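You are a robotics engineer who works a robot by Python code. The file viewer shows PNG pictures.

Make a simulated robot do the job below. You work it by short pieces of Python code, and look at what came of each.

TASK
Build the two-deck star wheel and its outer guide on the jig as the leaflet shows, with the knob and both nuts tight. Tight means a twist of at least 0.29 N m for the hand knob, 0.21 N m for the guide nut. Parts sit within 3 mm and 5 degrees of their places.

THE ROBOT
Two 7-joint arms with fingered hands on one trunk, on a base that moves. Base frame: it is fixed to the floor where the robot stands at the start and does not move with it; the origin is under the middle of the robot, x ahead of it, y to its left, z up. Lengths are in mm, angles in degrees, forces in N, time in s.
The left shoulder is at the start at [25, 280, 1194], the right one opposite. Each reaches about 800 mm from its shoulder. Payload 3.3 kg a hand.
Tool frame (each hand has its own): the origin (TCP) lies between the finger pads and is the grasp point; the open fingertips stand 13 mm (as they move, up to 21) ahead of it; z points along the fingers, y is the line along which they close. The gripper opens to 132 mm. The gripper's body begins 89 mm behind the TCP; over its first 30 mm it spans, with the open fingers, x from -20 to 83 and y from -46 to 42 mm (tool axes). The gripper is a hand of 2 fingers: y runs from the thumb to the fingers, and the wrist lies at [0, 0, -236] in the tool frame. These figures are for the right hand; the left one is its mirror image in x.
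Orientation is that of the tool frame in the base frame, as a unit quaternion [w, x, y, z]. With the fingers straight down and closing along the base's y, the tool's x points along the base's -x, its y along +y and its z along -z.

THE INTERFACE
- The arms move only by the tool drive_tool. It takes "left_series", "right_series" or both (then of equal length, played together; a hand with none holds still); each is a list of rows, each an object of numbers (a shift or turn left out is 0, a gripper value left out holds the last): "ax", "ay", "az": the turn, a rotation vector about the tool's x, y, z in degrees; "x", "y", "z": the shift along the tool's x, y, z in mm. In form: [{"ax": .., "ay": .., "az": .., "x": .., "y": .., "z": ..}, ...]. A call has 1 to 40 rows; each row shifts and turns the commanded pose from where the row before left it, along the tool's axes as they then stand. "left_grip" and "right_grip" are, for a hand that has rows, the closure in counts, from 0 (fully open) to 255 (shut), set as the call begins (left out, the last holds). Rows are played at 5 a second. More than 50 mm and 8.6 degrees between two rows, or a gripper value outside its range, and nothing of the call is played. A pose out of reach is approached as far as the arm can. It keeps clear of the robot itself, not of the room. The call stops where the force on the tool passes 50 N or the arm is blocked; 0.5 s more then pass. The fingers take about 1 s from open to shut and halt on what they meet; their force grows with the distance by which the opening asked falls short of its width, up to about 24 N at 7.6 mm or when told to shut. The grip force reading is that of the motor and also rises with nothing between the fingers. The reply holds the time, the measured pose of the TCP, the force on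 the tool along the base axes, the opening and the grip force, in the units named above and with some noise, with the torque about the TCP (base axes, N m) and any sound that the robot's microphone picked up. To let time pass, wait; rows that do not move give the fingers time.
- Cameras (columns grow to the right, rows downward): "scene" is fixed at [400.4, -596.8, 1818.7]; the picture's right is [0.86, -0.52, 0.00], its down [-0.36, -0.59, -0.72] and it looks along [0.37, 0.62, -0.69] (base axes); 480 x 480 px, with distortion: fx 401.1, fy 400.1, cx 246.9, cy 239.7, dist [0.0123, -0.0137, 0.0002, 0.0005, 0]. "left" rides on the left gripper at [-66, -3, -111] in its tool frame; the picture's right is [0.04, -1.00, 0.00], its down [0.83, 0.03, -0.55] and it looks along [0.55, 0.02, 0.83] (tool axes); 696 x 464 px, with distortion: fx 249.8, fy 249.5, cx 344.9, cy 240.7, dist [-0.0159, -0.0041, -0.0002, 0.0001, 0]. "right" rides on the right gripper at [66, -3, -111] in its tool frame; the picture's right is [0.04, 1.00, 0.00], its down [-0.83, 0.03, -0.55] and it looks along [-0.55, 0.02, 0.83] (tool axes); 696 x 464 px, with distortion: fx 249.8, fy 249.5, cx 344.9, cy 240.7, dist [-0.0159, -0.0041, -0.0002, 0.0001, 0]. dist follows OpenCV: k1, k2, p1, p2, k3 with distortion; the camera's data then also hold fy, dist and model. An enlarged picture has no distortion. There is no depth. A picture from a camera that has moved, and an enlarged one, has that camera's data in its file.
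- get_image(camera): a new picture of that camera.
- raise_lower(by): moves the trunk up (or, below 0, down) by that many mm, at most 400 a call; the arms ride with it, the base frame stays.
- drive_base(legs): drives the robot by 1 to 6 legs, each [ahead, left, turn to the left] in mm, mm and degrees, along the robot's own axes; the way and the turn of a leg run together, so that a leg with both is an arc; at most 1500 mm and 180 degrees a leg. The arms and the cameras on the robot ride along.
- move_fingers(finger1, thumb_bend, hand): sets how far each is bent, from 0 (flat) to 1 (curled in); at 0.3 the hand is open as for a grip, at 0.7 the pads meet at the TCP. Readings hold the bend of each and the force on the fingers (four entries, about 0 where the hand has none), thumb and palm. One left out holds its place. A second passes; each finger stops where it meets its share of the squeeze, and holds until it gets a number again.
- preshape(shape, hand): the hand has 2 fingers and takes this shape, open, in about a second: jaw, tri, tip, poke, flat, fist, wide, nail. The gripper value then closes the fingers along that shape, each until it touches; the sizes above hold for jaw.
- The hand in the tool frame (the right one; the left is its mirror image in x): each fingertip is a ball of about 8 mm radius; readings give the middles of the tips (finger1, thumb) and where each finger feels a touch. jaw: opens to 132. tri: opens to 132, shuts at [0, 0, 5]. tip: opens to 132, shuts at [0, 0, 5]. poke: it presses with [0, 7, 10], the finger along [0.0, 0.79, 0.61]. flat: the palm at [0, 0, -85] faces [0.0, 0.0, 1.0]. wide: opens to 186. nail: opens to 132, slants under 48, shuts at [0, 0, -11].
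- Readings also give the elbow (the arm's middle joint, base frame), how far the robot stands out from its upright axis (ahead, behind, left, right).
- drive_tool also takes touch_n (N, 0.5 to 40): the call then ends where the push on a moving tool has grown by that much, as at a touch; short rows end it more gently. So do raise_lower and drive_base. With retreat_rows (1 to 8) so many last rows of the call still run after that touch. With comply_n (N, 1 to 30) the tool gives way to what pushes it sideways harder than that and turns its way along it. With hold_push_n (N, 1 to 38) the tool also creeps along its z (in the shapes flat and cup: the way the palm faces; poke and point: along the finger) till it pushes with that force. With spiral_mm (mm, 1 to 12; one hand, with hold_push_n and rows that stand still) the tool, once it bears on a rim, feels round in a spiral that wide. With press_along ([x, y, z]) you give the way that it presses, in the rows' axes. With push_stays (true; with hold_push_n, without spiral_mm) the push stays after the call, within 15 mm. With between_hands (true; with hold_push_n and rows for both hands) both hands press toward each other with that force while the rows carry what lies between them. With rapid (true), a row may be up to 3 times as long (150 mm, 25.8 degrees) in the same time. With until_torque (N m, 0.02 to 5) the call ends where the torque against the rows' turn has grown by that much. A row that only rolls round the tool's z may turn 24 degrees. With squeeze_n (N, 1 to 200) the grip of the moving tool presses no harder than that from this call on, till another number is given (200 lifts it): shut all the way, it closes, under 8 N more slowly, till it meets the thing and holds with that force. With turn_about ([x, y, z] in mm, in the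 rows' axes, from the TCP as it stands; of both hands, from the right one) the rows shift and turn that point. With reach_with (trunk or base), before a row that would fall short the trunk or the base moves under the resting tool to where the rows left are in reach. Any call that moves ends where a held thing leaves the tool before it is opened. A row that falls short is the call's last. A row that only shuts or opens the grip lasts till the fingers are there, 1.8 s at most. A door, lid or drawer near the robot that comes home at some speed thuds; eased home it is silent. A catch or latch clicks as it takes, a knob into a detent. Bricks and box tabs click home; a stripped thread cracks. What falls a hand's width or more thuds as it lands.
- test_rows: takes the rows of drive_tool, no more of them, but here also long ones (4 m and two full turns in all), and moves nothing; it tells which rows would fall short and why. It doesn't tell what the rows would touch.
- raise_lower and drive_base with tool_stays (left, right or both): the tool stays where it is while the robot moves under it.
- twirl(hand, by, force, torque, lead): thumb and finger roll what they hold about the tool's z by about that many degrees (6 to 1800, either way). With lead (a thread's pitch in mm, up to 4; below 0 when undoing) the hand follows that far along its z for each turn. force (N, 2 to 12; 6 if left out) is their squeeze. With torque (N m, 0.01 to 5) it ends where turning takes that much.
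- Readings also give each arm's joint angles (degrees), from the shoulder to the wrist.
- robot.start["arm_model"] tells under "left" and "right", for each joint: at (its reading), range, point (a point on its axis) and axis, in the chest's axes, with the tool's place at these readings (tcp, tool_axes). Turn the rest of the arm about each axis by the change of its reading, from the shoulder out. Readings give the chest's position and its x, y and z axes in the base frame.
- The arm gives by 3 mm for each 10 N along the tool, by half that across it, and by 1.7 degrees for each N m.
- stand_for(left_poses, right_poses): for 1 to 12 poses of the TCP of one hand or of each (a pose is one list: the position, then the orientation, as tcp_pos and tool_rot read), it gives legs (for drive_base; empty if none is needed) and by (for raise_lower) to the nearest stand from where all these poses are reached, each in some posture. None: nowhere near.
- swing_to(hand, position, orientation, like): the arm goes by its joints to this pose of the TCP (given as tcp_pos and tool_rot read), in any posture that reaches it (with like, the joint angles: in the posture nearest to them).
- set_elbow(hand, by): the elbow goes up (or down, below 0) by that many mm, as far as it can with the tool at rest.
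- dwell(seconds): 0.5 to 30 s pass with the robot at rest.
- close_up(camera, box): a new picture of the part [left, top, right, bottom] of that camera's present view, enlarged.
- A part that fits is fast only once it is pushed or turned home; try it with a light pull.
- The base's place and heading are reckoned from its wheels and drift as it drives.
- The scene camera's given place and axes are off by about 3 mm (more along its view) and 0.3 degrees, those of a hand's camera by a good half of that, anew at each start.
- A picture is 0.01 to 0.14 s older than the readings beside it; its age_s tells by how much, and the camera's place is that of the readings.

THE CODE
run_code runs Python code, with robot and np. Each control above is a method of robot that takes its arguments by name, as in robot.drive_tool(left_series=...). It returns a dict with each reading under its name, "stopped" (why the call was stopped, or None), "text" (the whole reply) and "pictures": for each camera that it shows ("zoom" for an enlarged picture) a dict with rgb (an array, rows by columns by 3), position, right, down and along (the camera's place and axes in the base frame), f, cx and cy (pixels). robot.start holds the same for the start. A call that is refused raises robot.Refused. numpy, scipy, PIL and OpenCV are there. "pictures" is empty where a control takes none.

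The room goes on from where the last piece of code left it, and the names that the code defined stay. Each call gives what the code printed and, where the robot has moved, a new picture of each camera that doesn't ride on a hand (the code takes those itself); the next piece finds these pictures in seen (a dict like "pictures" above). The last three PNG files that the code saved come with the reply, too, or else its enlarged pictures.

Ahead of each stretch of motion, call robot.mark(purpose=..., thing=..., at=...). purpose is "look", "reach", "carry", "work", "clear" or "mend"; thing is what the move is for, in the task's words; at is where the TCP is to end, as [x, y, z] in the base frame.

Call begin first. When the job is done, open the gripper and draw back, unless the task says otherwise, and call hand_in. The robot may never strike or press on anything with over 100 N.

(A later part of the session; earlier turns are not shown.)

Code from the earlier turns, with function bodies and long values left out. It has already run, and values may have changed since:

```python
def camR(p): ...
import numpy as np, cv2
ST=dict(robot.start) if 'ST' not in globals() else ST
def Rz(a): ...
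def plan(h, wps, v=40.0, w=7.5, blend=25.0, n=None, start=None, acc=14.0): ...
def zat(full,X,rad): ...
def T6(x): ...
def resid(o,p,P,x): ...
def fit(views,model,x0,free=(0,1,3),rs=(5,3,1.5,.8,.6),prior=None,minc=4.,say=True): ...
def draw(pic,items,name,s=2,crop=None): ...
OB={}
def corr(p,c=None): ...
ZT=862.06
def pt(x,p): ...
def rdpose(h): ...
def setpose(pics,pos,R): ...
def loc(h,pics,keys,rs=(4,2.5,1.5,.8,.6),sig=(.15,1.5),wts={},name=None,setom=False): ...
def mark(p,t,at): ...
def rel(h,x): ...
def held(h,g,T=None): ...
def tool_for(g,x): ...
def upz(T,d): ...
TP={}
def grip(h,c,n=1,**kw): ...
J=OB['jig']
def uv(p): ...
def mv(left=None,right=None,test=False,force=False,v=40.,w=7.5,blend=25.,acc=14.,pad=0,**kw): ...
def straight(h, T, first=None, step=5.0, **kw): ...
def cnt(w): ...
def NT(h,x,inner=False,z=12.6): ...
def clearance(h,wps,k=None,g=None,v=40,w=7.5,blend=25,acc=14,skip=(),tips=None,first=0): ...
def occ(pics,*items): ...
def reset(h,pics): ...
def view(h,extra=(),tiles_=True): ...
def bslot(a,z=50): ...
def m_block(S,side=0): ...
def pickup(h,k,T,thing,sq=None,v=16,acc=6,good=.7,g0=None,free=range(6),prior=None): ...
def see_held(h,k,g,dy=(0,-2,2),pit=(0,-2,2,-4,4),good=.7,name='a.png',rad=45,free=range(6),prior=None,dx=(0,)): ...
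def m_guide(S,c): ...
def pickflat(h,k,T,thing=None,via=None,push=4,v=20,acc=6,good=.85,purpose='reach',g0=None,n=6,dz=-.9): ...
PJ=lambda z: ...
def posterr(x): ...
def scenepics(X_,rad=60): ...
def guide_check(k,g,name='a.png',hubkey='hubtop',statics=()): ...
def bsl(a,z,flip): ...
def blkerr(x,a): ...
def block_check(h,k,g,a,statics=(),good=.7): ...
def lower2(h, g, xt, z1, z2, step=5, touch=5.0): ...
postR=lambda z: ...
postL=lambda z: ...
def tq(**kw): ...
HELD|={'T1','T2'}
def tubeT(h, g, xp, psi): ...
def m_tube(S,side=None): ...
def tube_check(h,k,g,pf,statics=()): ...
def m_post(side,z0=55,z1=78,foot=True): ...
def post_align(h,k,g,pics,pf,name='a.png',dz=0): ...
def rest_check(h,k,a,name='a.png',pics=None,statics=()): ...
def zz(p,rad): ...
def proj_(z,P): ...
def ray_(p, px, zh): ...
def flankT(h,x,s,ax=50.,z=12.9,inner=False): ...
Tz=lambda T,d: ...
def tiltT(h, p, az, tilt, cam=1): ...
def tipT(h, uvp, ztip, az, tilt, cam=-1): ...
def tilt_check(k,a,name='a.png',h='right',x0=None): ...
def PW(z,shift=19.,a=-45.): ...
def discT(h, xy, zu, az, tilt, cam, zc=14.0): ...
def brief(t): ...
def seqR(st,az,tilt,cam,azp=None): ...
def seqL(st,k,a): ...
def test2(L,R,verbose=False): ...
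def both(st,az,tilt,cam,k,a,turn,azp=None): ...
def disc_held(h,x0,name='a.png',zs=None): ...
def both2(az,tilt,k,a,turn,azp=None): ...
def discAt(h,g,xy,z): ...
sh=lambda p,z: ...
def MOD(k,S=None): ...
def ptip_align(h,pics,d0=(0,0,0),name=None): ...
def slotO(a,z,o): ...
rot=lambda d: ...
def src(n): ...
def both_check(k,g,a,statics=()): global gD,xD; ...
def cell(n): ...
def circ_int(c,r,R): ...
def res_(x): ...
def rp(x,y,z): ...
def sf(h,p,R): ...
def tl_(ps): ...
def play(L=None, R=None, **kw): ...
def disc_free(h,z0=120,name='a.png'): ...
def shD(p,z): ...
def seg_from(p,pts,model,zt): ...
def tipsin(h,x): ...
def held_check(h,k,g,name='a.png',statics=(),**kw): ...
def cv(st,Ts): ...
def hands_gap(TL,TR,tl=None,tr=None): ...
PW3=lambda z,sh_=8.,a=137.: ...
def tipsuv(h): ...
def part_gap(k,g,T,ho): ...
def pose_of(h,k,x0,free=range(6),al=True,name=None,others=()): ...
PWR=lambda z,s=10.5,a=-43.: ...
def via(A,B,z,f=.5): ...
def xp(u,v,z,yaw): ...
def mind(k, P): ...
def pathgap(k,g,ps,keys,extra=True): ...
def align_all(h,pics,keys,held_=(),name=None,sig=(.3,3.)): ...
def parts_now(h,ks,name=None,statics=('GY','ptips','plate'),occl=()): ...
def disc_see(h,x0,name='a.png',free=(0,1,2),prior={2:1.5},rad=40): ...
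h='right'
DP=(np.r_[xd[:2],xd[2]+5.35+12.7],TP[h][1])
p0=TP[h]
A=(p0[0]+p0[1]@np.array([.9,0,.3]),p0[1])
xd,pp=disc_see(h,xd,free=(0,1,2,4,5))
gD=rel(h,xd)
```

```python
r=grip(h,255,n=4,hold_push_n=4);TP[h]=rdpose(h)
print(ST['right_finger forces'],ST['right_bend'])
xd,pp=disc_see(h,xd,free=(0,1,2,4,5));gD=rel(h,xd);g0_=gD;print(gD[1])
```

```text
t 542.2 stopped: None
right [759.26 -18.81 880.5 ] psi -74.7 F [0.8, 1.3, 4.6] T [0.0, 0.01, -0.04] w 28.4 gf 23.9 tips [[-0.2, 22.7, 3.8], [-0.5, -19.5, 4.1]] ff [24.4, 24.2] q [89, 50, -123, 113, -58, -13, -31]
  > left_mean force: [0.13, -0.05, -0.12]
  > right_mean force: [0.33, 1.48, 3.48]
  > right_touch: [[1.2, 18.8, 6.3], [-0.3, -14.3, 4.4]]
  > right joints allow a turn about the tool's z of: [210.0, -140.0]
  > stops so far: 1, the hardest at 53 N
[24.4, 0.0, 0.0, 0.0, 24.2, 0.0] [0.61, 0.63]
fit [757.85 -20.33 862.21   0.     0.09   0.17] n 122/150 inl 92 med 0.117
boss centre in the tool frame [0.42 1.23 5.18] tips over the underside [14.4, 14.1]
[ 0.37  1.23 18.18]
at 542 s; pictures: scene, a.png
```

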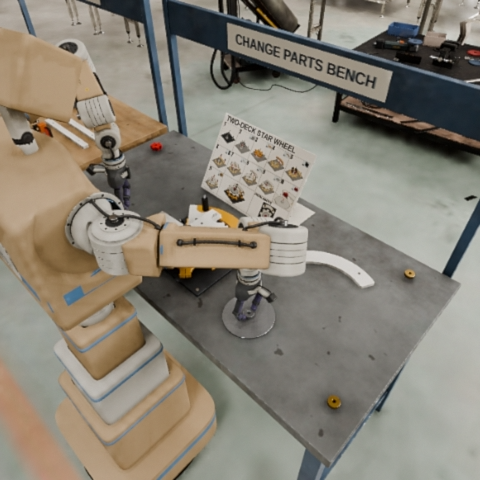

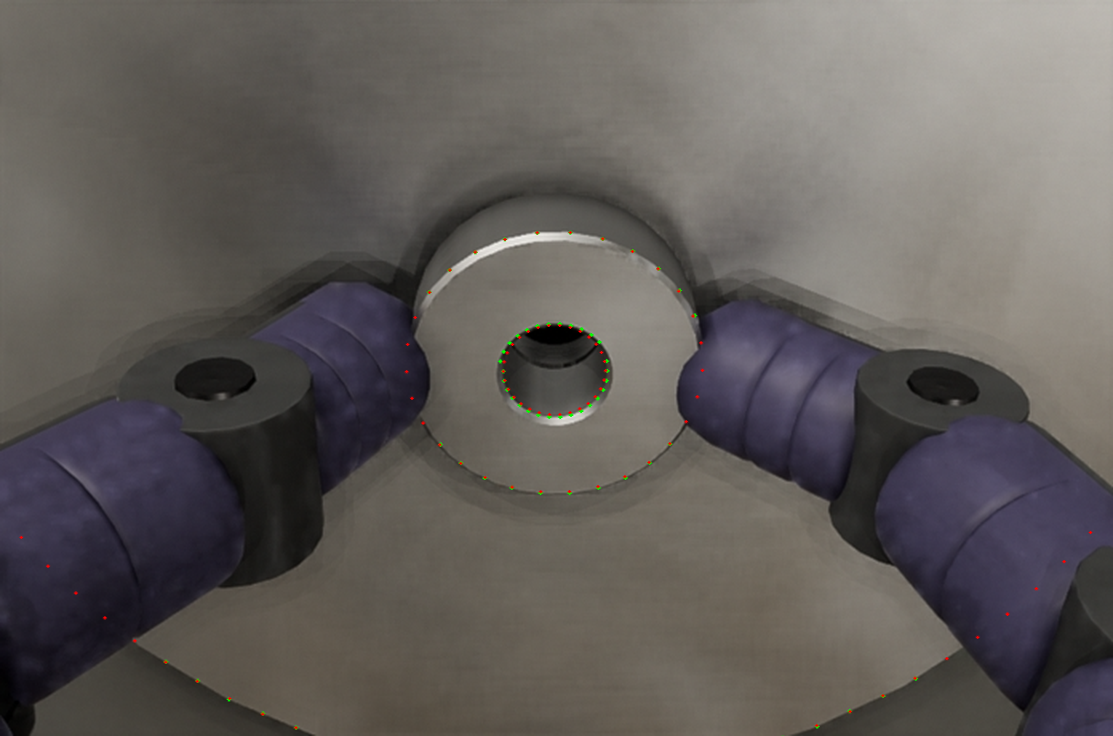

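```python
HELD.add('disc');R0_=TP[h][1]
mark('carry','disc',np.r_[OB['hub'][:2],ZT+138])
r=mv(right=[shD((-42,-305),9),shD((-30,-255),16),shD((-24,-232),30)],v=12,acc=3,blend=8)
xd,pp=disc_see(h,held(h,gD),free=(0,1,2,4,5),prior=None);gD=rel(h,xd);print(gD[1]-g0_[1])
```

```text
12 rows t 544.9 stopped: None
right [759.11  58.41 907.8 ] psi -74.6 F [0.3, 0.0, -3.0] T [0.01, 0.01, 0.03] w 26.8 gf 24.2 tips [[0.5, 22.9, 5.6], [-0.5, -19.5, 4.1]] ff [21.0, 21.4] q [91, 37, -117, 114, -65, -10, -16]
  > right_touch: [[1.3, 17.7, 4.7], [-0.4, -12.5, 4.8]]
  > right joints allow a turn about the tool's z of: [190.0, -160.0]
  > stops so far: 1, the hardest at 53 N
fit [756.11  57.68 889.79   0.    -0.23   1.28] n 122/150 inl 97 med 0.098
boss centre in the tool frame [0.43 1.45 5.83] tips over the underside [13.5, 14.5]
[-0.22  0.08  0.65]
at 545 s; pictures: scene, a.png
```

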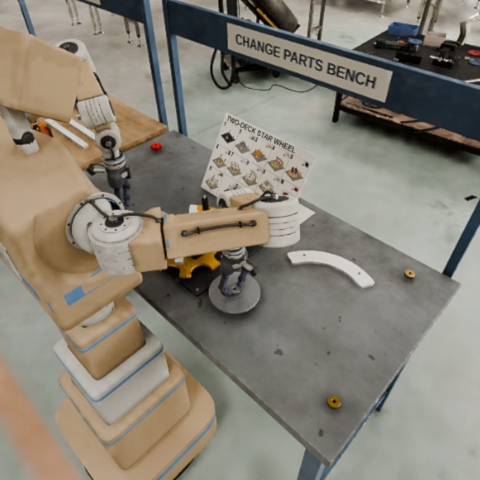

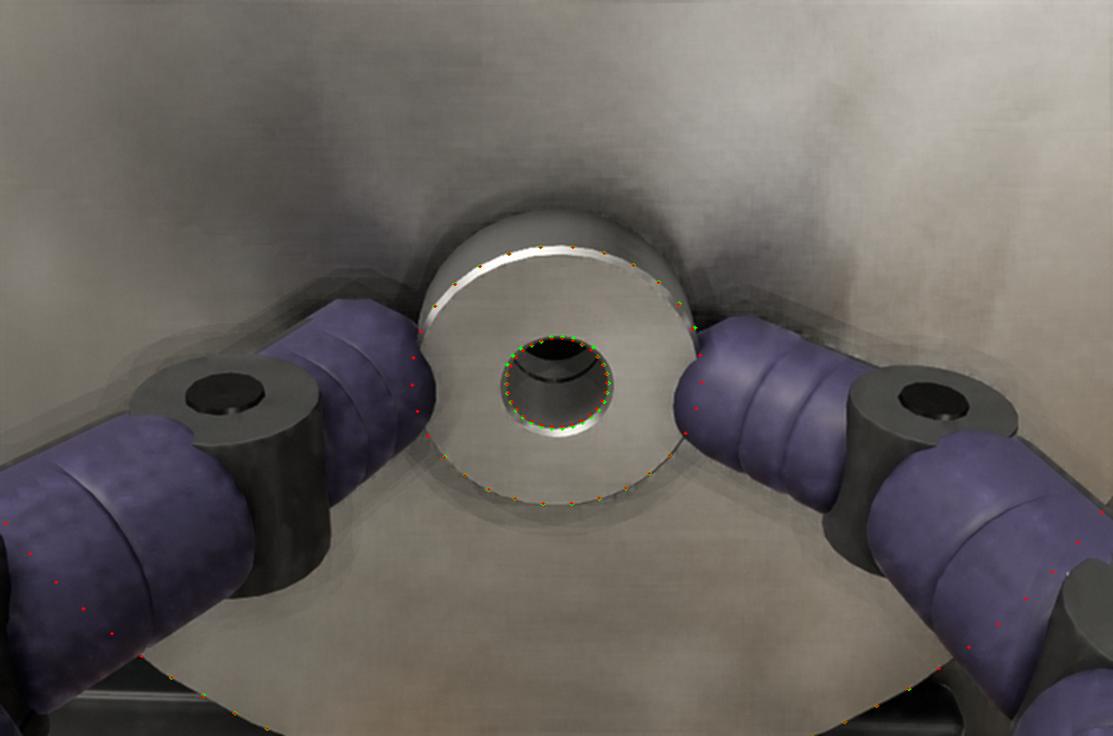

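```python
g1_=gD
r=mv(right=[shD((-22,-228),100)],v=14,acc=3)
xd,pp=disc_see(h,held(h,gD),free=(0,1,2,4,5),prior=None);gD=rel(h,xd);print(gD[1]-g1_[1],ST['right_finger forces'])
```

```text
10 rows t 547.2 stopped: None
right [760.06  60.69 979.9 ] psi -74.6 F [0.1, 0.0, -2.4] T [-0.02, -0.01, -0.03] w 26.9 gf 23.7 tips [[0.5, 22.9, 5.6], [0.4, -18.3, 4.2]] ff [21.0, 20.7] q [103, 39, -114, 121, -72, 0, -9]
  > right_touch: [[0.7, 17.7, 5.3], [-0.7, -13.1, 3.2]]
  > right joints allow a turn about the tool's z of: [180.0, -160.0]
  > stops so far: 1, the hardest at 53 N
fit [757.81  60.49 962.32  -0.09  -0.23   1.81] n 110/150 inl 89 med 0.126
boss centre in the tool frame [-0.    1.31  5.92] tips over the underside [13.6, 14.5]
[-0.56 -0.16  0.09] [21.0, 0.1, 0.1, 0.0, 20.7, 0.0]
at 547 s; pictures: scene, a.png
```

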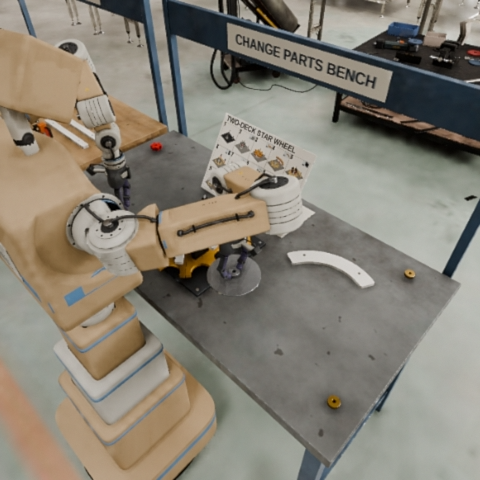

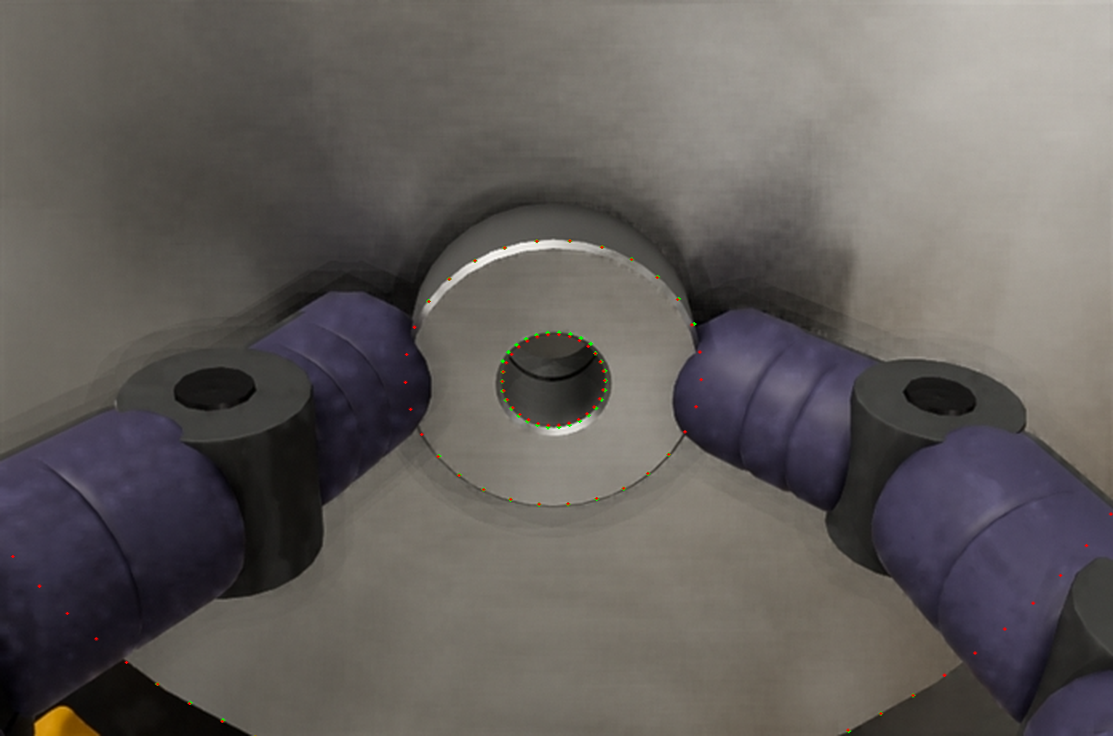

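```python
g1_=gD
wr=[shD((-20,-222),146),shD((-8,-100),153),shD((0,-6),148),shD((0,0),143.5)]
print(clearance(h,wr[:-2],'disc',gD,first=0,skip=('stud',)))
ps=plan(h,wr,20,7.5,20,n=50,acc=3.5,start=TP[h]);print([(round(uv(held(h,gD,T_)[:3])[1]),round(held(h,gD,T_)[2]-ZT)) for T_ in ps[::3]])
r=mv(right=wr,v=20,acc=3.5,blend=20)
xd,pp=disc_see(h,held(h,gD),free=(0,1,2,4,5),prior=None,name=None);gD=rel(h,xd);print(gD[1]-g1_[1])
O=align_all(h,pp,['W1','W3','W4','W2','GY','ptips','plate'],[('disc',xd)],name='a.png');xd=held(h,gD);print('disc - stud',(xd[:2]-OB['posts'][:2]).round(1),xd[2]-ZT,xd[4:])
pl=view('left');O=align_all('left',pl,['W3','W4','W2','GY','plate'],[('disc',xd)])
occ(pl);xl,Ol=fit(pl,MOD('disc'),xd,free=(0,1,2),rs=(3,2,1,.6),prior={2:1.});print('left camera: disc - stud',(xl[:2]-OB['posts'][:2]).round(1),xl[2]-ZT);draw(pl[0],[(MOD('disc'),xl,Ol[0]),(MOD('W3'),OB['W3'])],'b.png',s=2)
```

```text
clearance {'fingers': (37.4, 'W1', 42), 'part': (27.3, 'W1', 14)}
27.3
[(-228, 101), (-228, 104), (-226, 113), (-225, 126), (-220, 142), (-202, 147), (-179, 148), (-156, 150), (-133, 151), (-110, 152), (-87, 152), (-64, 151), (-42, 150), (-24, 149), (-11, 148), (-4, 145), (0, 144)]
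20 rows t 552.3 stopped: None
right [ 720.46  285.19 1023.  ] psi -74.6 F [0.4, -0.5, -3.1] T [0.02, -0.01, -0.02] w 26.7 gf 24.0 tips [[0.5, 22.9, 5.6], [0.4, -18.3, 4.2]] ff [20.9, 20.9] q [106, -5, -107, 91, -71, 15, 6]
  > right_touch: [[0.3, 18.4, 4.5], [-0.6, -12.9, 4.1]]
  > right joints allow a turn about the tool's z of: [170.0, -180.0]
  > stops so far: 1, the hardest at 53 N
fit [ 719.17  285.25 1004.13   -0.18   -0.28    1.47] n 108/150 inl 82 med 0.109
boss centre in the tool frame [-0.02  1.07  6.13] tips over the underside [13.8, 14.7]
[ 0.05 -0.22  0.21]
loc right [ 720.78  284.71 1023.14] psi -74.58 lean [ 0.2  -0.32] | -readings [ 0.64 -0.49 -0.12] [-0.18 -0.14  0.  ] | -planned [ 0.64 -0.49 -0.12] | {'W1': (68, 0.13), 'W3': (21, 0.38), 'W4': (58, 0.24), 'W2': (40, 0.97), 'GY': (63, 0.1), 'ptips': (23, 0.69), 'plate': (11, 0.26)}
disc - stud [ 1.9 -1.4] 141.94929114335116 [-0.41  1.29]
loc left [ 584.32  421.69 1035.52] psi 147.41 lean [ 0.02 -0.58] | -readings [ 2.26  1.17 -1.87] [-0.33 -0.33 -0.1 ] | -planned [ 2.26  1.17 -1.87] | {'W3': (88, 0.14), 'W4': (24, 0.19), 'W2': (60, 0.08), 'GY': (33, 0.15), 'plate': (56, 0.1)}
fit [ 719.77  283.86 1004.37   -0.18   -0.41    1.29] n 106/150 inl 70 med 0.130
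left camera: disc - stud [ 1.8 -2.2] 142.314270153258
at 552 s; pictures: scene, a.png, b.png
```

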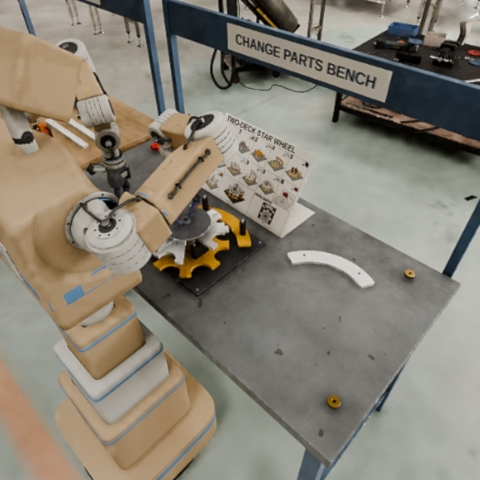

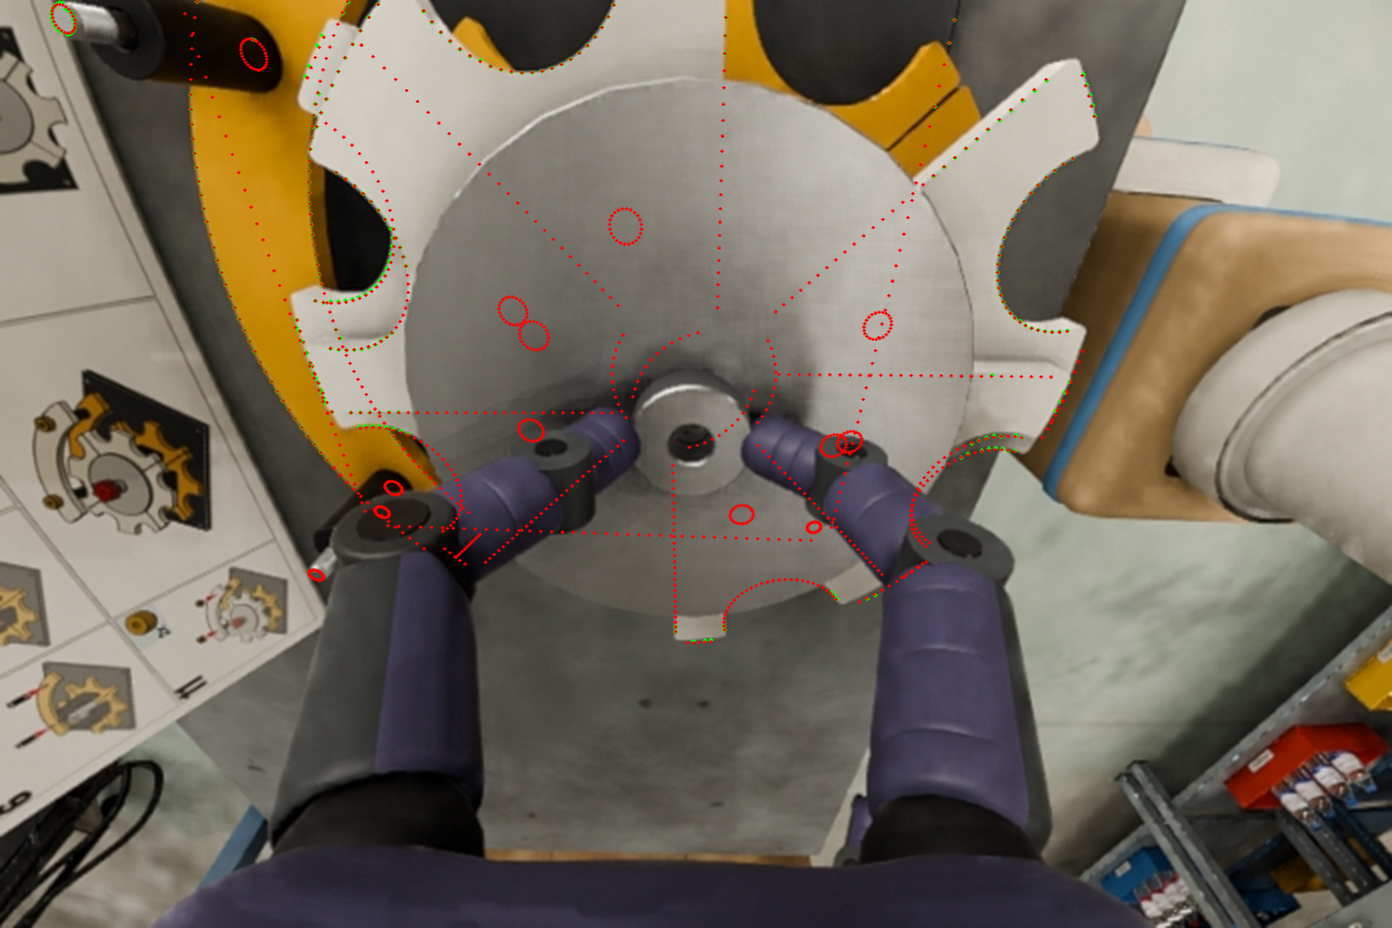

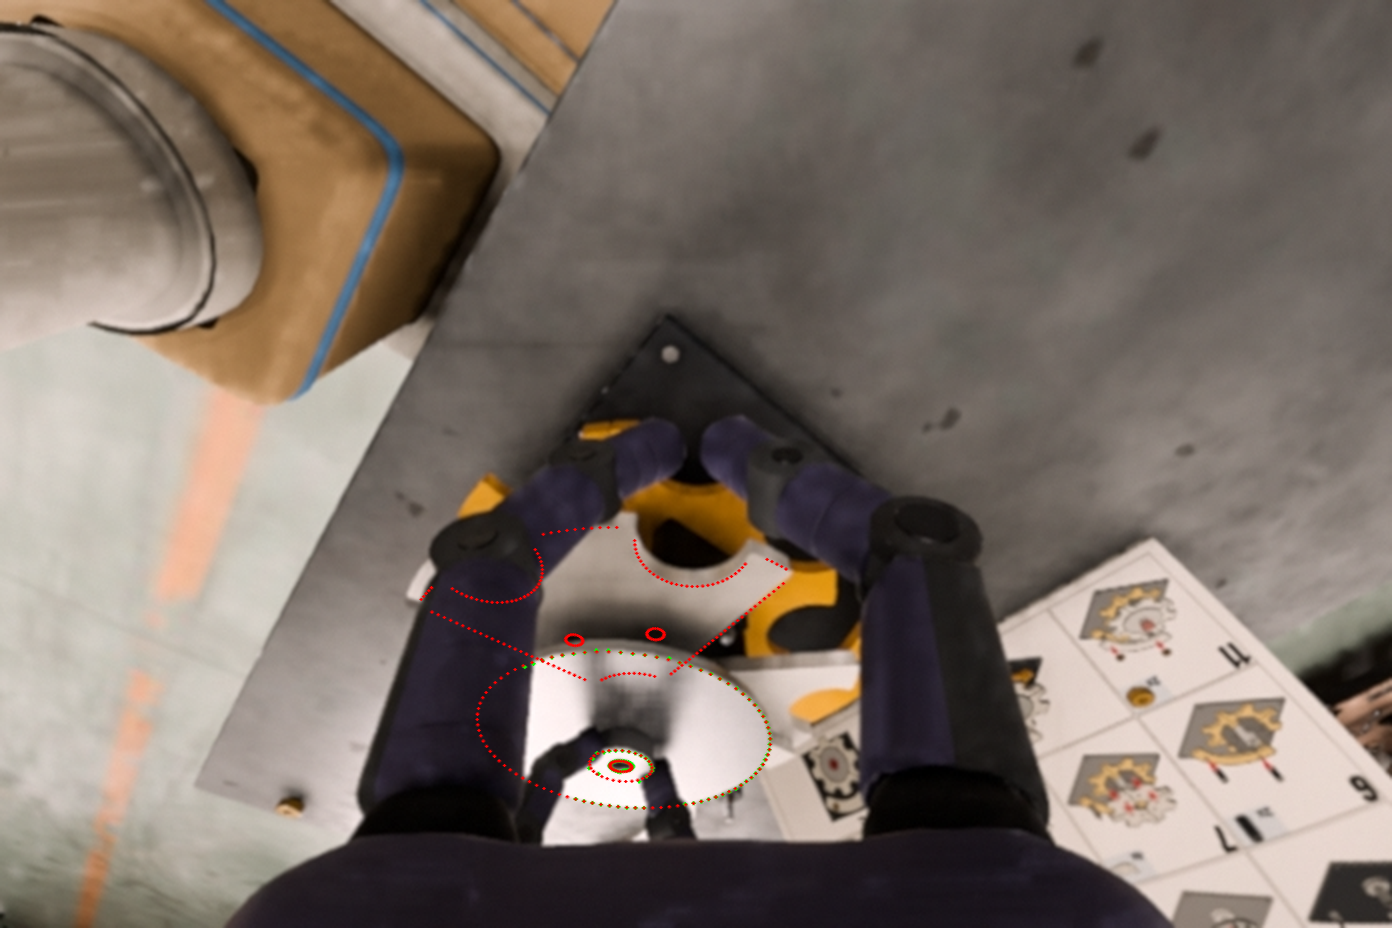

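```python
def disc_vs_stud(gD,name='a.png'):
    xd,pp=disc_see('right',held('right',gD),free=(0,1,2,4,5),prior=None,name=None);gD=rel('right',xd)
    O=align_all('right',pp,['W1','W3','W4','W2','GY','ptips','plate'],[('disc',xd)],name=name);xd=held('right',gD);e1=xd[:2]-OB['posts'][:2];print('disc - stud',e1.round(1),xd[2]-ZT,xd[4:])
    pl=view('left');O=align_all('left',pl,['W3','W4','W2','GY','plate'],[('disc',xd)])
    occ(pl);xl,Ol=fit(pl,MOD('disc'),xd,free=(0,1,2),rs=(3,2,1,.6),prior={2:1.},say=False);e2=xl[:2]-OB['posts'][:2];print('left camera: disc - stud',e2.round(1),xl[2]-ZT)
    return xd,gD,(e1+e2)/2
p0=TP[h];A=(p0[0]+[-1.75,1.6,-3.4],p0[1])
r=play(None,[((p0[0]+A[0])/2,p0[1]),A])
xd,gD,e=disc_vs_stud(gD)
```

```text
t 553.0 stopped: None
left [ 582.43  420.68 1036.4 ] psi 147.4 F [0.4, -0.4, -0.1] T [0.01, 0.0, 0.03] w 4.0 gf 0.1 tips [[0.8, 8.9, 5.7], [-0.2, -11.3, 4.1]] ff [0.0, 0.0] q [110, 13, -103, 133, -70, 8, 71]
right [ 717.52  288.26 1020.  ] psi -74.6 F [0.0, -0.4, -3.1] T [0.02, -0.02, 0.02] w 26.7 gf 23.8 tips [[0.5, 22.9, 5.6], [0.4, -18.3, 4.2]] ff [20.8, 20.8] q [106, -6, -107, 91, -71, 15, 7]
  > right_touch: [[0.9, 17.6, 5.3], [-0.6, -12.2, 4.4]]
  > right joints allow a turn about the tool's z of: [170.0, -170.0]
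  > stops so far: 1, the hardest at 53 N
fit [ 716.62  287.86 1001.2    -0.18   -0.19    1.52] n 105/150 inl 83 med 0.113
boss centre in the tool frame [0.   1.13 6.13] tips over the underside [13.8, 14.7]
loc right [ 718.79  286.23 1020.96] psi -74.59 lean [0.01 0.12] | -readings [ 1.13 -1.61  0.64] [ 0.28 -0.07 -0.02] | -planned [ 1.13 -1.61  0.64] | {'W1': (74, 0.1), 'W3': (30, 0.38), 'W4': (65, 0.14), 'W2': (40, 0.77), 'GY': (68, 0.42), 'ptips': (17, 0.42), 'plate': (15, 0.26)}
disc - stud [-0.2  0.3] 139.77573648369082 [-0.25  1.8 ]
loc left [ 584.32  421.95 1035.63] psi 147.37 lean [-0.   -0.62] | -readings [ 2.25  1.39 -1.76] [-0.37 -0.3  -0.13] | -planned [ 2.25  1.39 -1.76] | {'W3': (65, 0.1), 'W4': (24, 0.09), 'W2': (59, 0.09), 'GY': (33, 0.23), 'plate': (56, 0.11)}
left camera: disc - stud [-1.4  1.1] 140.4213142389449
at 553 s; pictures: scene, a.png
```

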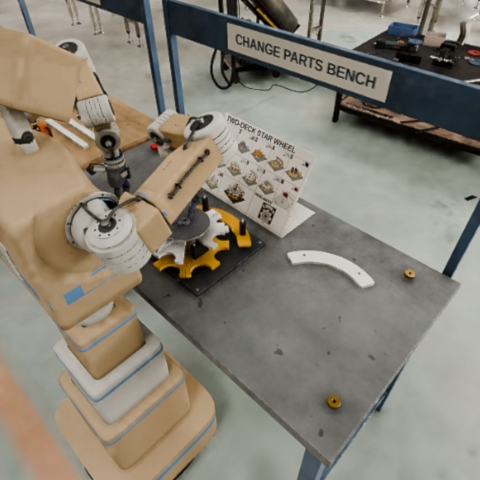

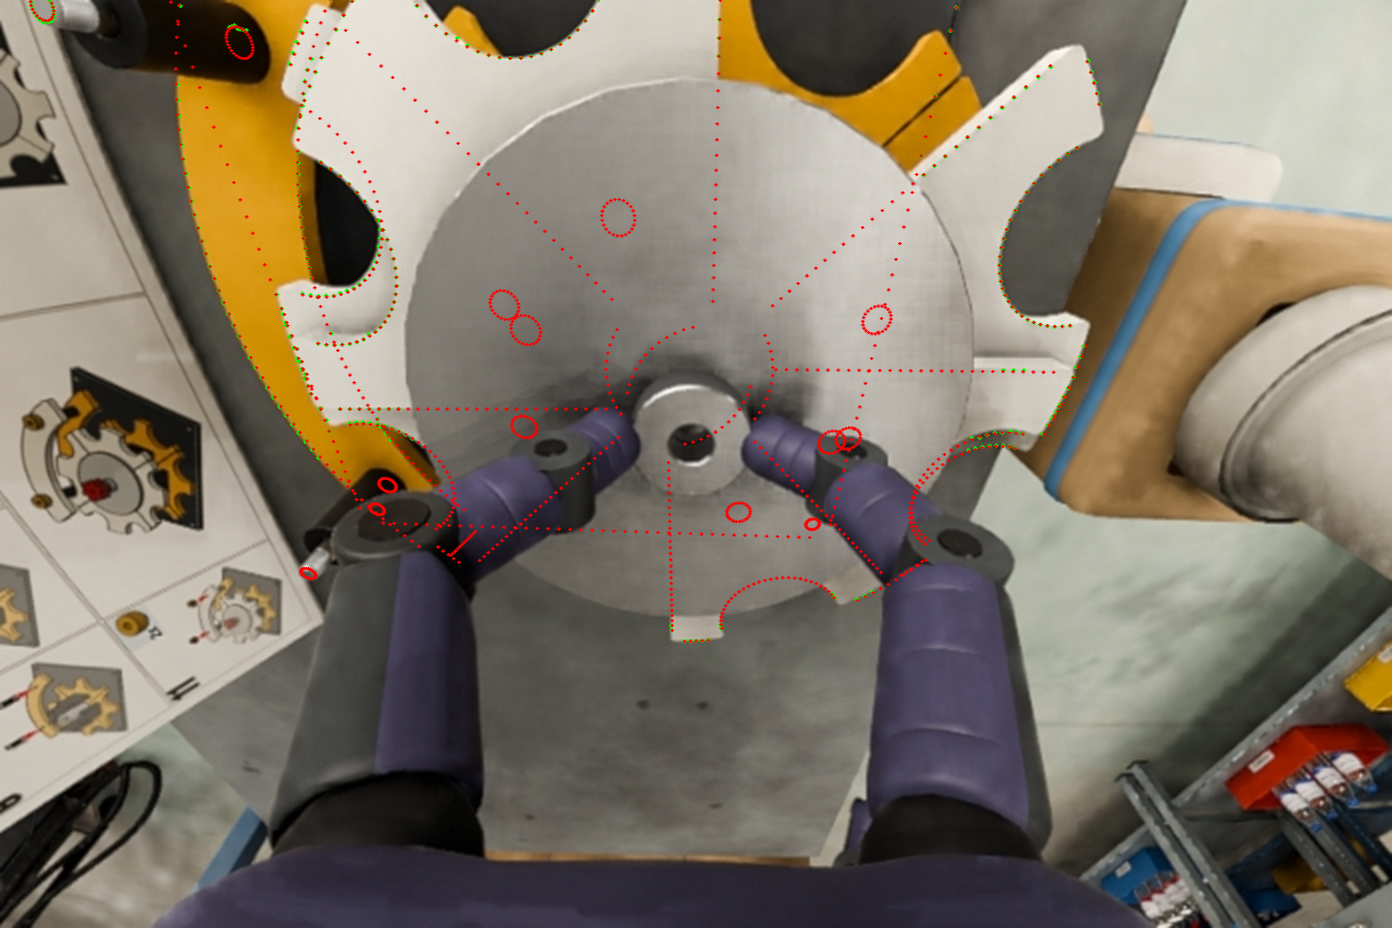

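```python
r=straight(h,upz(TP[h],-21),step=3.,touch_n=2.6)
xd,gD,e=disc_vs_stud(gD)
```

```text
t 555.1 stopped: stopped in row 7 (right hand): the force on the tool changed by as much as was asked; the commanded pose now lies on the row's line, as far along as the tool got
right [ 717.89  286.65 1000.5 ] psi -74.6 F [0.3, 0.2, -1.5] T [-0.03, -0.01, 0.0] w 26.8 gf 23.9 tips [[0.5, 22.9, 5.6], [0.4, -18.3, 4.2]] ff [21.4, 21.4] q [103, -6, -109, 90, -70, 13, 6]
  > right_touch: [[0.3, 18.5, 4.7], [-0.9, -13.3, 3.8]]
  > right joints allow a turn about the tool's z of: [170.0, -170.0]
  > stops so far: 1, the hardest at 53 N
  > stopped in row 7 (right hand): the force on the tool changed by as much as was asked; the commanded pose now lies on the row's line, as far along as the tool got
fit [716.14 286.65 982.48  -0.17  -0.32   0.3 ] n 102/150 inl 88 med 0.087
boss centre in the tool frame [-0.02  1.22  5.94] tips over the underside [13.5, 14.6]
loc right [ 718.36  286.67 1001.9 ] psi -74.70 lean [ 0.07 -0.29] | -readings [ 1.1  -0.23  0.48] [-0.11 -0.15  0.02] | -planned [ 1.1  -0.23  0.48] | {'W1': (73, 0.26), 'W3': (68, 0.12), 'W4': (29, 0.47), 'W2': (30, 1.02), 'GY': (50, 0.19), 'ptips': (0, None), 'plate': (5, 0.08)}
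disc - stud [-0.7  0.3] 120.9014414329954 [-0.47  0.19]
loc left [ 584.22  422.17 1035.42] psi 147.37 lean [ 0.02 -0.71] | -readings [ 2.25  1.5  -1.97] [-0.45 -0.33 -0.15] | -planned [ 2.25  1.5  -1.97] | {'W3': (48, 0.08), 'W4': (1, 0.03), 'W2': (63, 0.08), 'GY': (39, 0.18), 'plate': (55, 0.12)}
left camera: disc - stud [-0.3 -0.4] 120.5722587954225
at 555 s; pictures: scene, a.png
```

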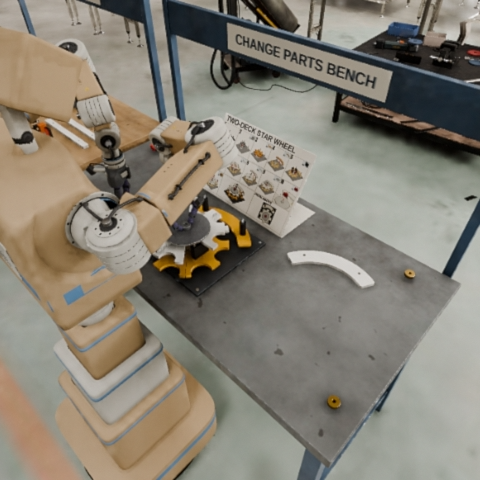

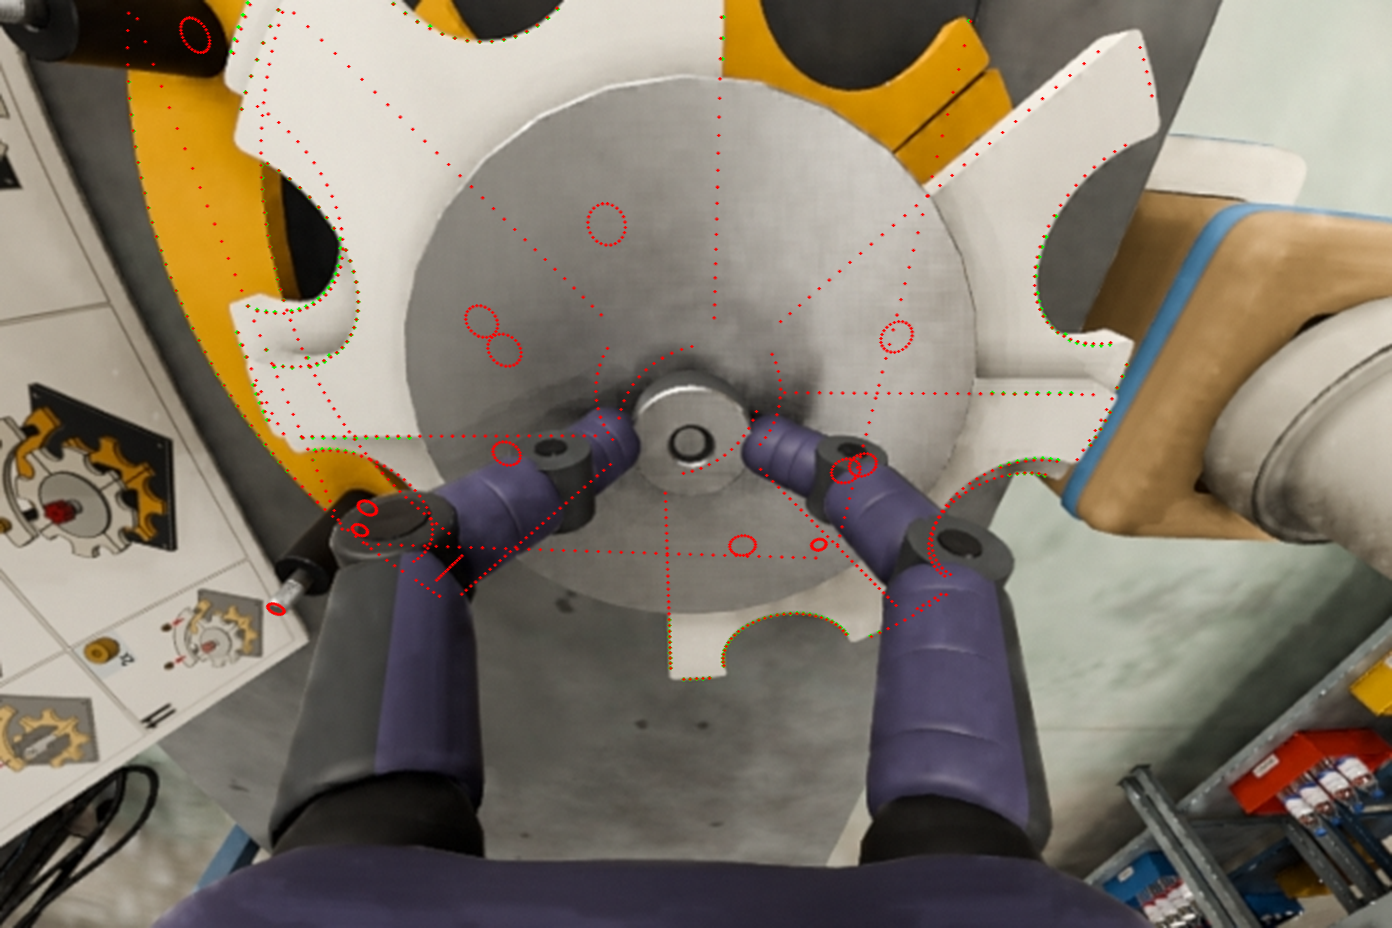

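```python
OB['disc']=xd.copy();hl='left'
TP['left']=rdpose('left');TP['left']=(TP['left'][0]+[2.25,1.5,-1.],TP['left'][1])
N0=NT(hl,OB['W3'],z=13.0);gN=(lambda T,x:(lambda R,t:(T[1].T@R,T[1].T@(t-T[0])))(*T6(x)))(N0,OB['W3'])
sw=[upz(N0,40),N0]+[tool_for(gN,PW(111,s,a)) for a,s in[(122,10.5),(104,0),(90,0)]]+[tool_for(gN,PW(100,0,90)),tool_for(gN,PW(145,0,90))]
print(test2(sw,[upz(TP['right'],1.5)]))
NK=[[0,30,5],[0,-30,5]];print([round(hands_gap(T_,TP['right'],NK)) for T_ in sw])
print(uv(OB['W3'][:3]),OB['W3'][3]-J[3],OB['hub'][3]-J[3])
```

```text
every row is in reach
[34, 30, 42, 66, 74, 76, 74]
[ 8.05 -6.69] 137.0592349490585 0.25
at 555 s; pictures: scene
```

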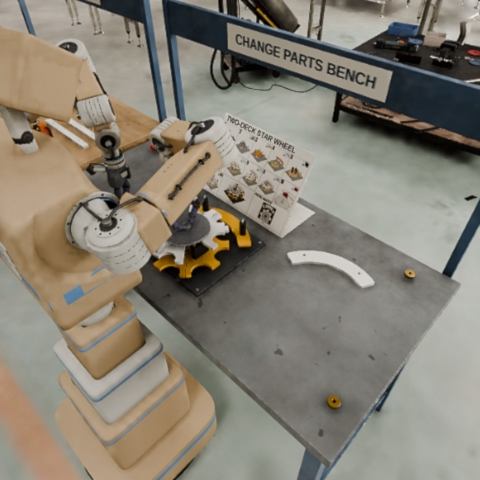

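```python
mark('reach','white segment',N0[0])
r=mv(left=[(N0[0]+Rz(J[3]+120)@[14,0,36],N0[1]),upz(N0,17)],right=[upz(TP['right'],1.6)],v=16,acc=5,blend=12,left_grip=cnt(60))
xd=held('right',gD)
def seg_state(h,k,x0,others,statics=('GY','plate','ptips'),name='a.png',cover=('disc',),prior={0:3,1:3,2:2,3:3,4:5,5:3}):
    pics=view(h);reset(h,pics);occ(pics,*[(c,OB[c]) for c in cover],(k,x0));loc(h,pics,list(others)+list(statics),rs=(3,2,1.2,.8,.6),sig=(.3,3.))
    occ(pics,*[(c,OB[c]) for c in cover]);x,O=fit(pics,MOD(k),x0,free=range(6),rs=(3,2,1.2,.8,.6),prior=prior)
    if name:draw(pics[0],[(MOD(k),x,O[0])]+[(MOD(s),OB[s]) for s in others],name,s=2)
    return x,pics
x3,pl=seg_state(hl,'W3',OB['W3'],['W2','Y1','Y4']);print(x3-OB['W3']);tipsin(hl,x3)
```

```text
11 rows t 558.5 stopped: None
left [ 625.84  332.03 1003.6 ] psi 152.3 F [-0.4, 0.6, -0.7] T [0.01, -0.02, 0.02] w 59.4 gf 0.1 tips [[0.5, 38.0, 5.7], [0.3, -38.6, 4.5]] ff [0.1, 0.0] q [104, -6, -105, 110, -70, 7, 72]
right [ 717.61  287.65 1002.2 ] psi -74.6 F [0.6, 0.9, -2.9] T [0.01, -0.01, -0.01] w 26.9 gf 24.6 tips [[0.5, 22.9, 5.6], [-0.6, -18.8, 4.6]] ff [21.2, 21.4] q [104, -6, -109, 90, -70, 13, 6]
  > right_touch: [[0.9, 18.3, 5.7], [-1.1, -12.3, 4.0]]
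  > left joints allow a turn about the tool's z of: [220.0, -80.0]
  > right joints allow a turn about the tool's z of: [170.0, -170.0]
  > stops so far: 1, the hardest at 53 N
loc left [ 625.55  333.57 1004.21] psi 152.22 lean [ 0.35 -1.26] | -readings [-0.49  2.63 -0.21] [-0.97 -0.39  0.01] | -planned [-0.49  2.63 -0.21] | {'W2': (8, 0.24), 'Y1': (43, 0.11), 'Y4': (35, 0.25), 'GY': (0, None), 'plate': (76, 0.12), 'ptips': (13, 0.09)}
fit [727.63 282.51 974.82 152.52   1.54   0.52] n 49/196 inl 47 med 0.019
[0.01 0.58 2.76 0.11 1.54 0.52]
tips in part [113.1  40.1  27. ] [112.9 -36.5  27.6] COM off the grip line 38.2
at 558 s; pictures: scene, a.png
```

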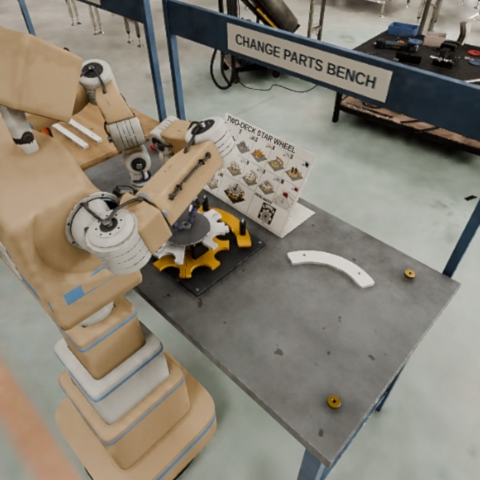

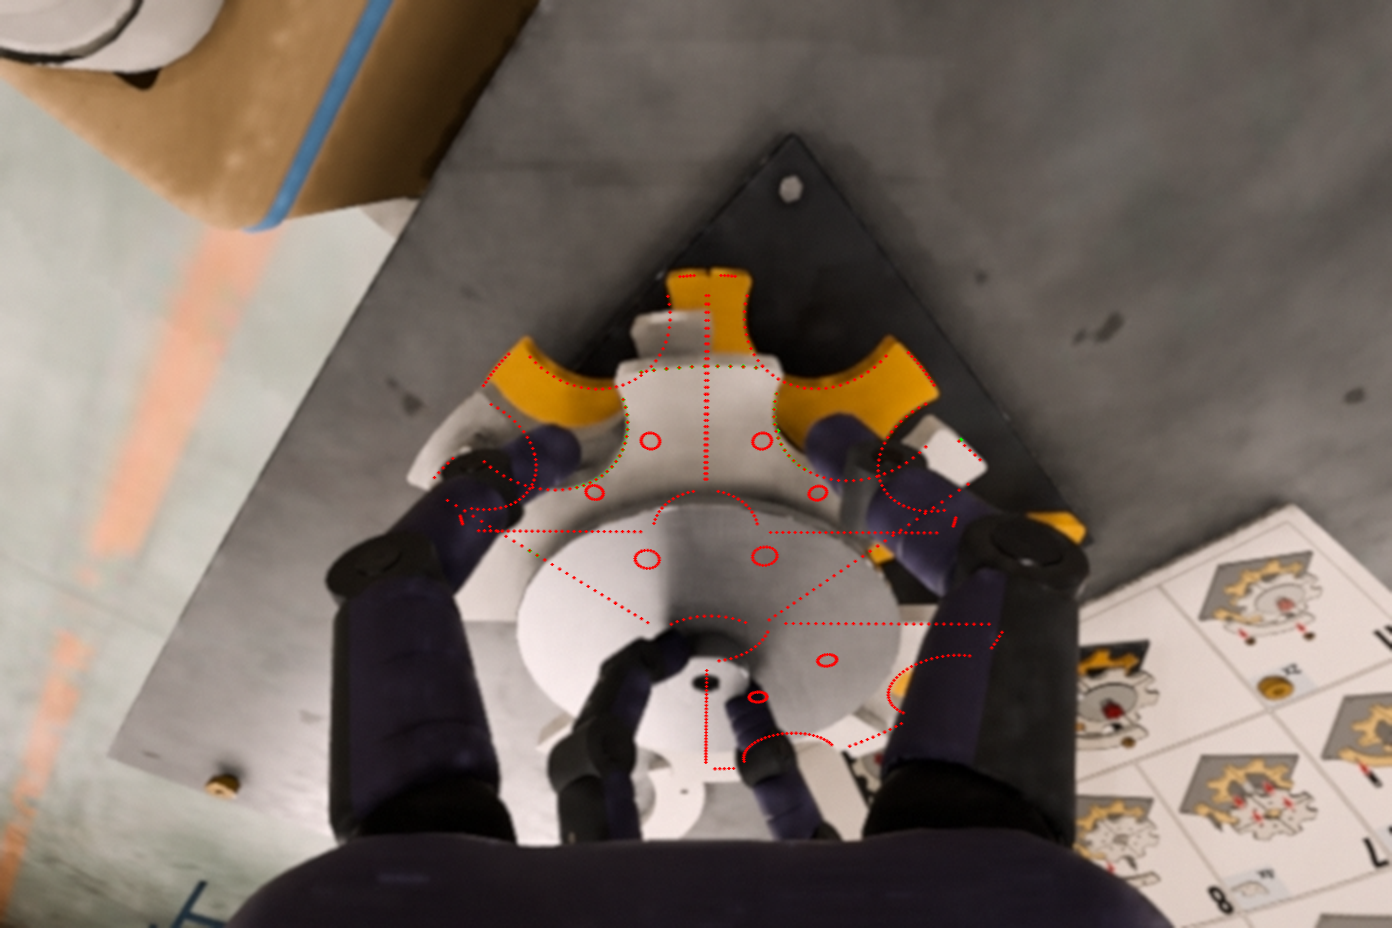

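```python
def level_fit(h,k,x0,pics=None,cover=('disc',),name='a.png',free=(0,1,2,3),zoom=True):
    if pics is None:pics=view(h)
    reset(h,pics)
    occ(pics,*[(c,OB[c]) for c in cover]);best=None;M=MOD(k)
    for d in[(0,0,0),(2,0,0),(-2,0,0),(0,2,0),(0,-2,0),(0,0,2),(0,0,-2)]:
        x,O=fit(pics,M,x0+np.r_[d,0,0,0],free=free,rs=(2.5,1.5,.8,.5),say=False,minc=2.5);n=(np.abs(resid(O[0],corr(pics[0]),M[0],x))<.15).sum()
        if best is None or n>best[0]:best=(n,x,O[0])
    n,x,O=best;print(k,'inl',n,(x-x0).round(2))
    if name:
        z=zat(pics[0],pt(x,[100,0,10]),100);setpose([z],pics[0]['position'],camR(pics[0]));draw(z,[(M,x,O)],name,s=2)
    return x,pics
x3,pl=level_fit(hl,'W3',OB['W3']);tipsin(hl,x3)
```

```text
W3 inl 38 [ 0.14 -1.3   0.18  0.19  0.    0.  ]
tips in part [113.2  40.2  26.7] [112.9 -36.4  27.5] COM off the grip line 38.3
at 558 s; pictures: a.png
```

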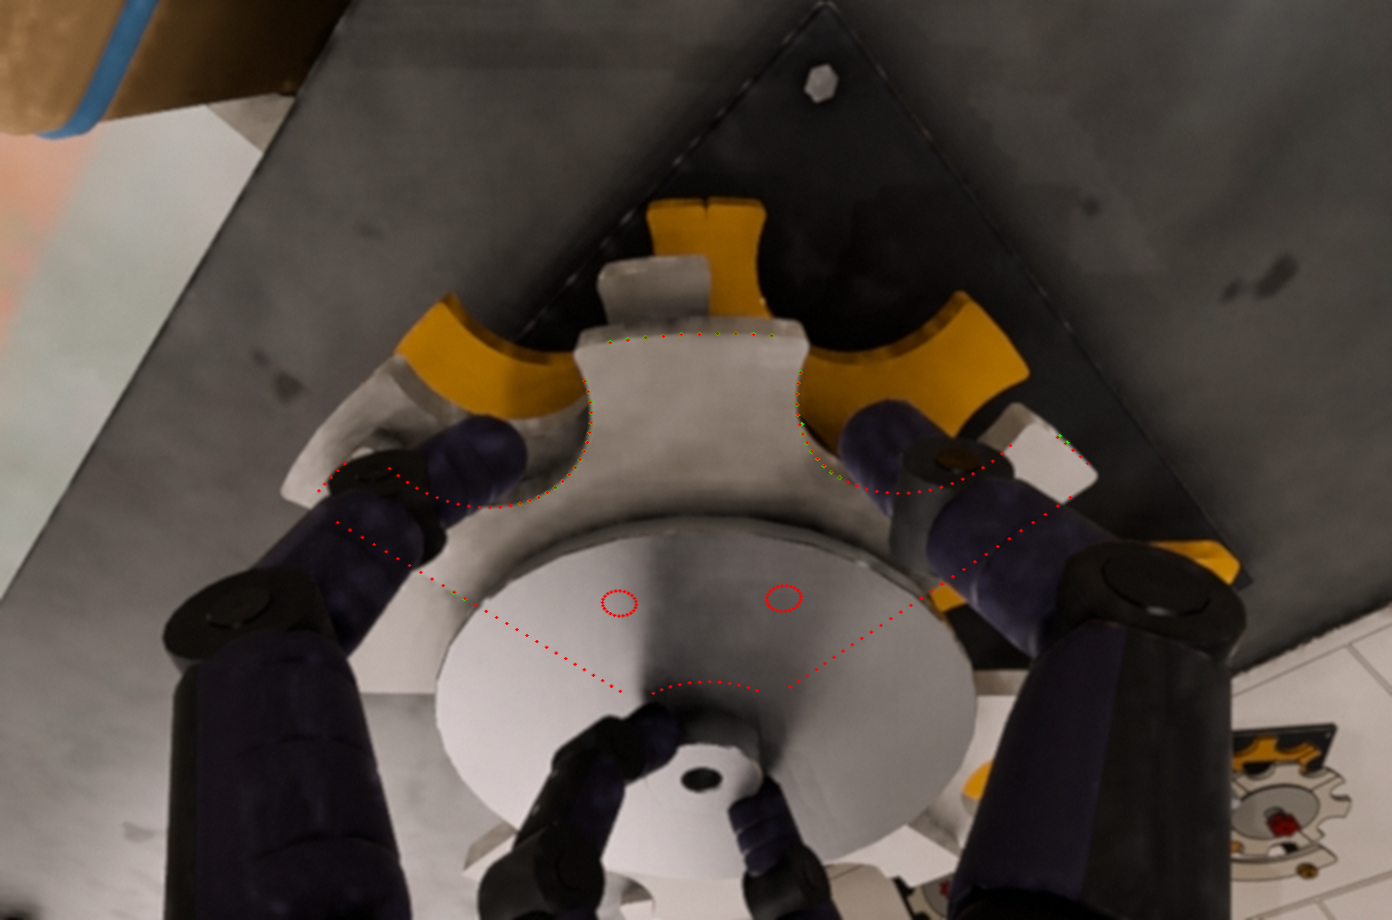

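```python
N0=(pt(x3,[114.5,-.3,13.1]),NT(hl,x3)[1])
r=mv(left=[upz(N0,9),N0],v=6,acc=3,blend=5)
x3,pl=level_fit(hl,'W3',x3);Q=tipsin(hl,x3)
```

```text
6 rows t 559.9 stopped: None
left [624.18 334.16 984.5 ] psi 152.8 F [-0.7, -0.6, 0.2] T [0.0, -0.01, -0.02] w 59.4 gf 0.1 tips [[0.5, 38.0, 5.7], [0.3, -38.6, 4.5]] ff [0.0, 0.0] q [102, -6, -107, 109, -69, 4, 72]
  > right_touch: [[1.8, 17.9, 5.3], [-0.8, -13.5, 4.6]]
  > left joints allow a turn about the tool's z of: [200.0, -40.0]
  > stops so far: 1, the hardest at 53 N
W3 inl 47 [-1.13 -0.67 -0.51 -0.1   0.    0.  ]
tips in part [114.4  37.7   6.9] [115.  -38.9   8.5] COM off the grip line 40.0
at 560 s; pictures: scene, a.png
```

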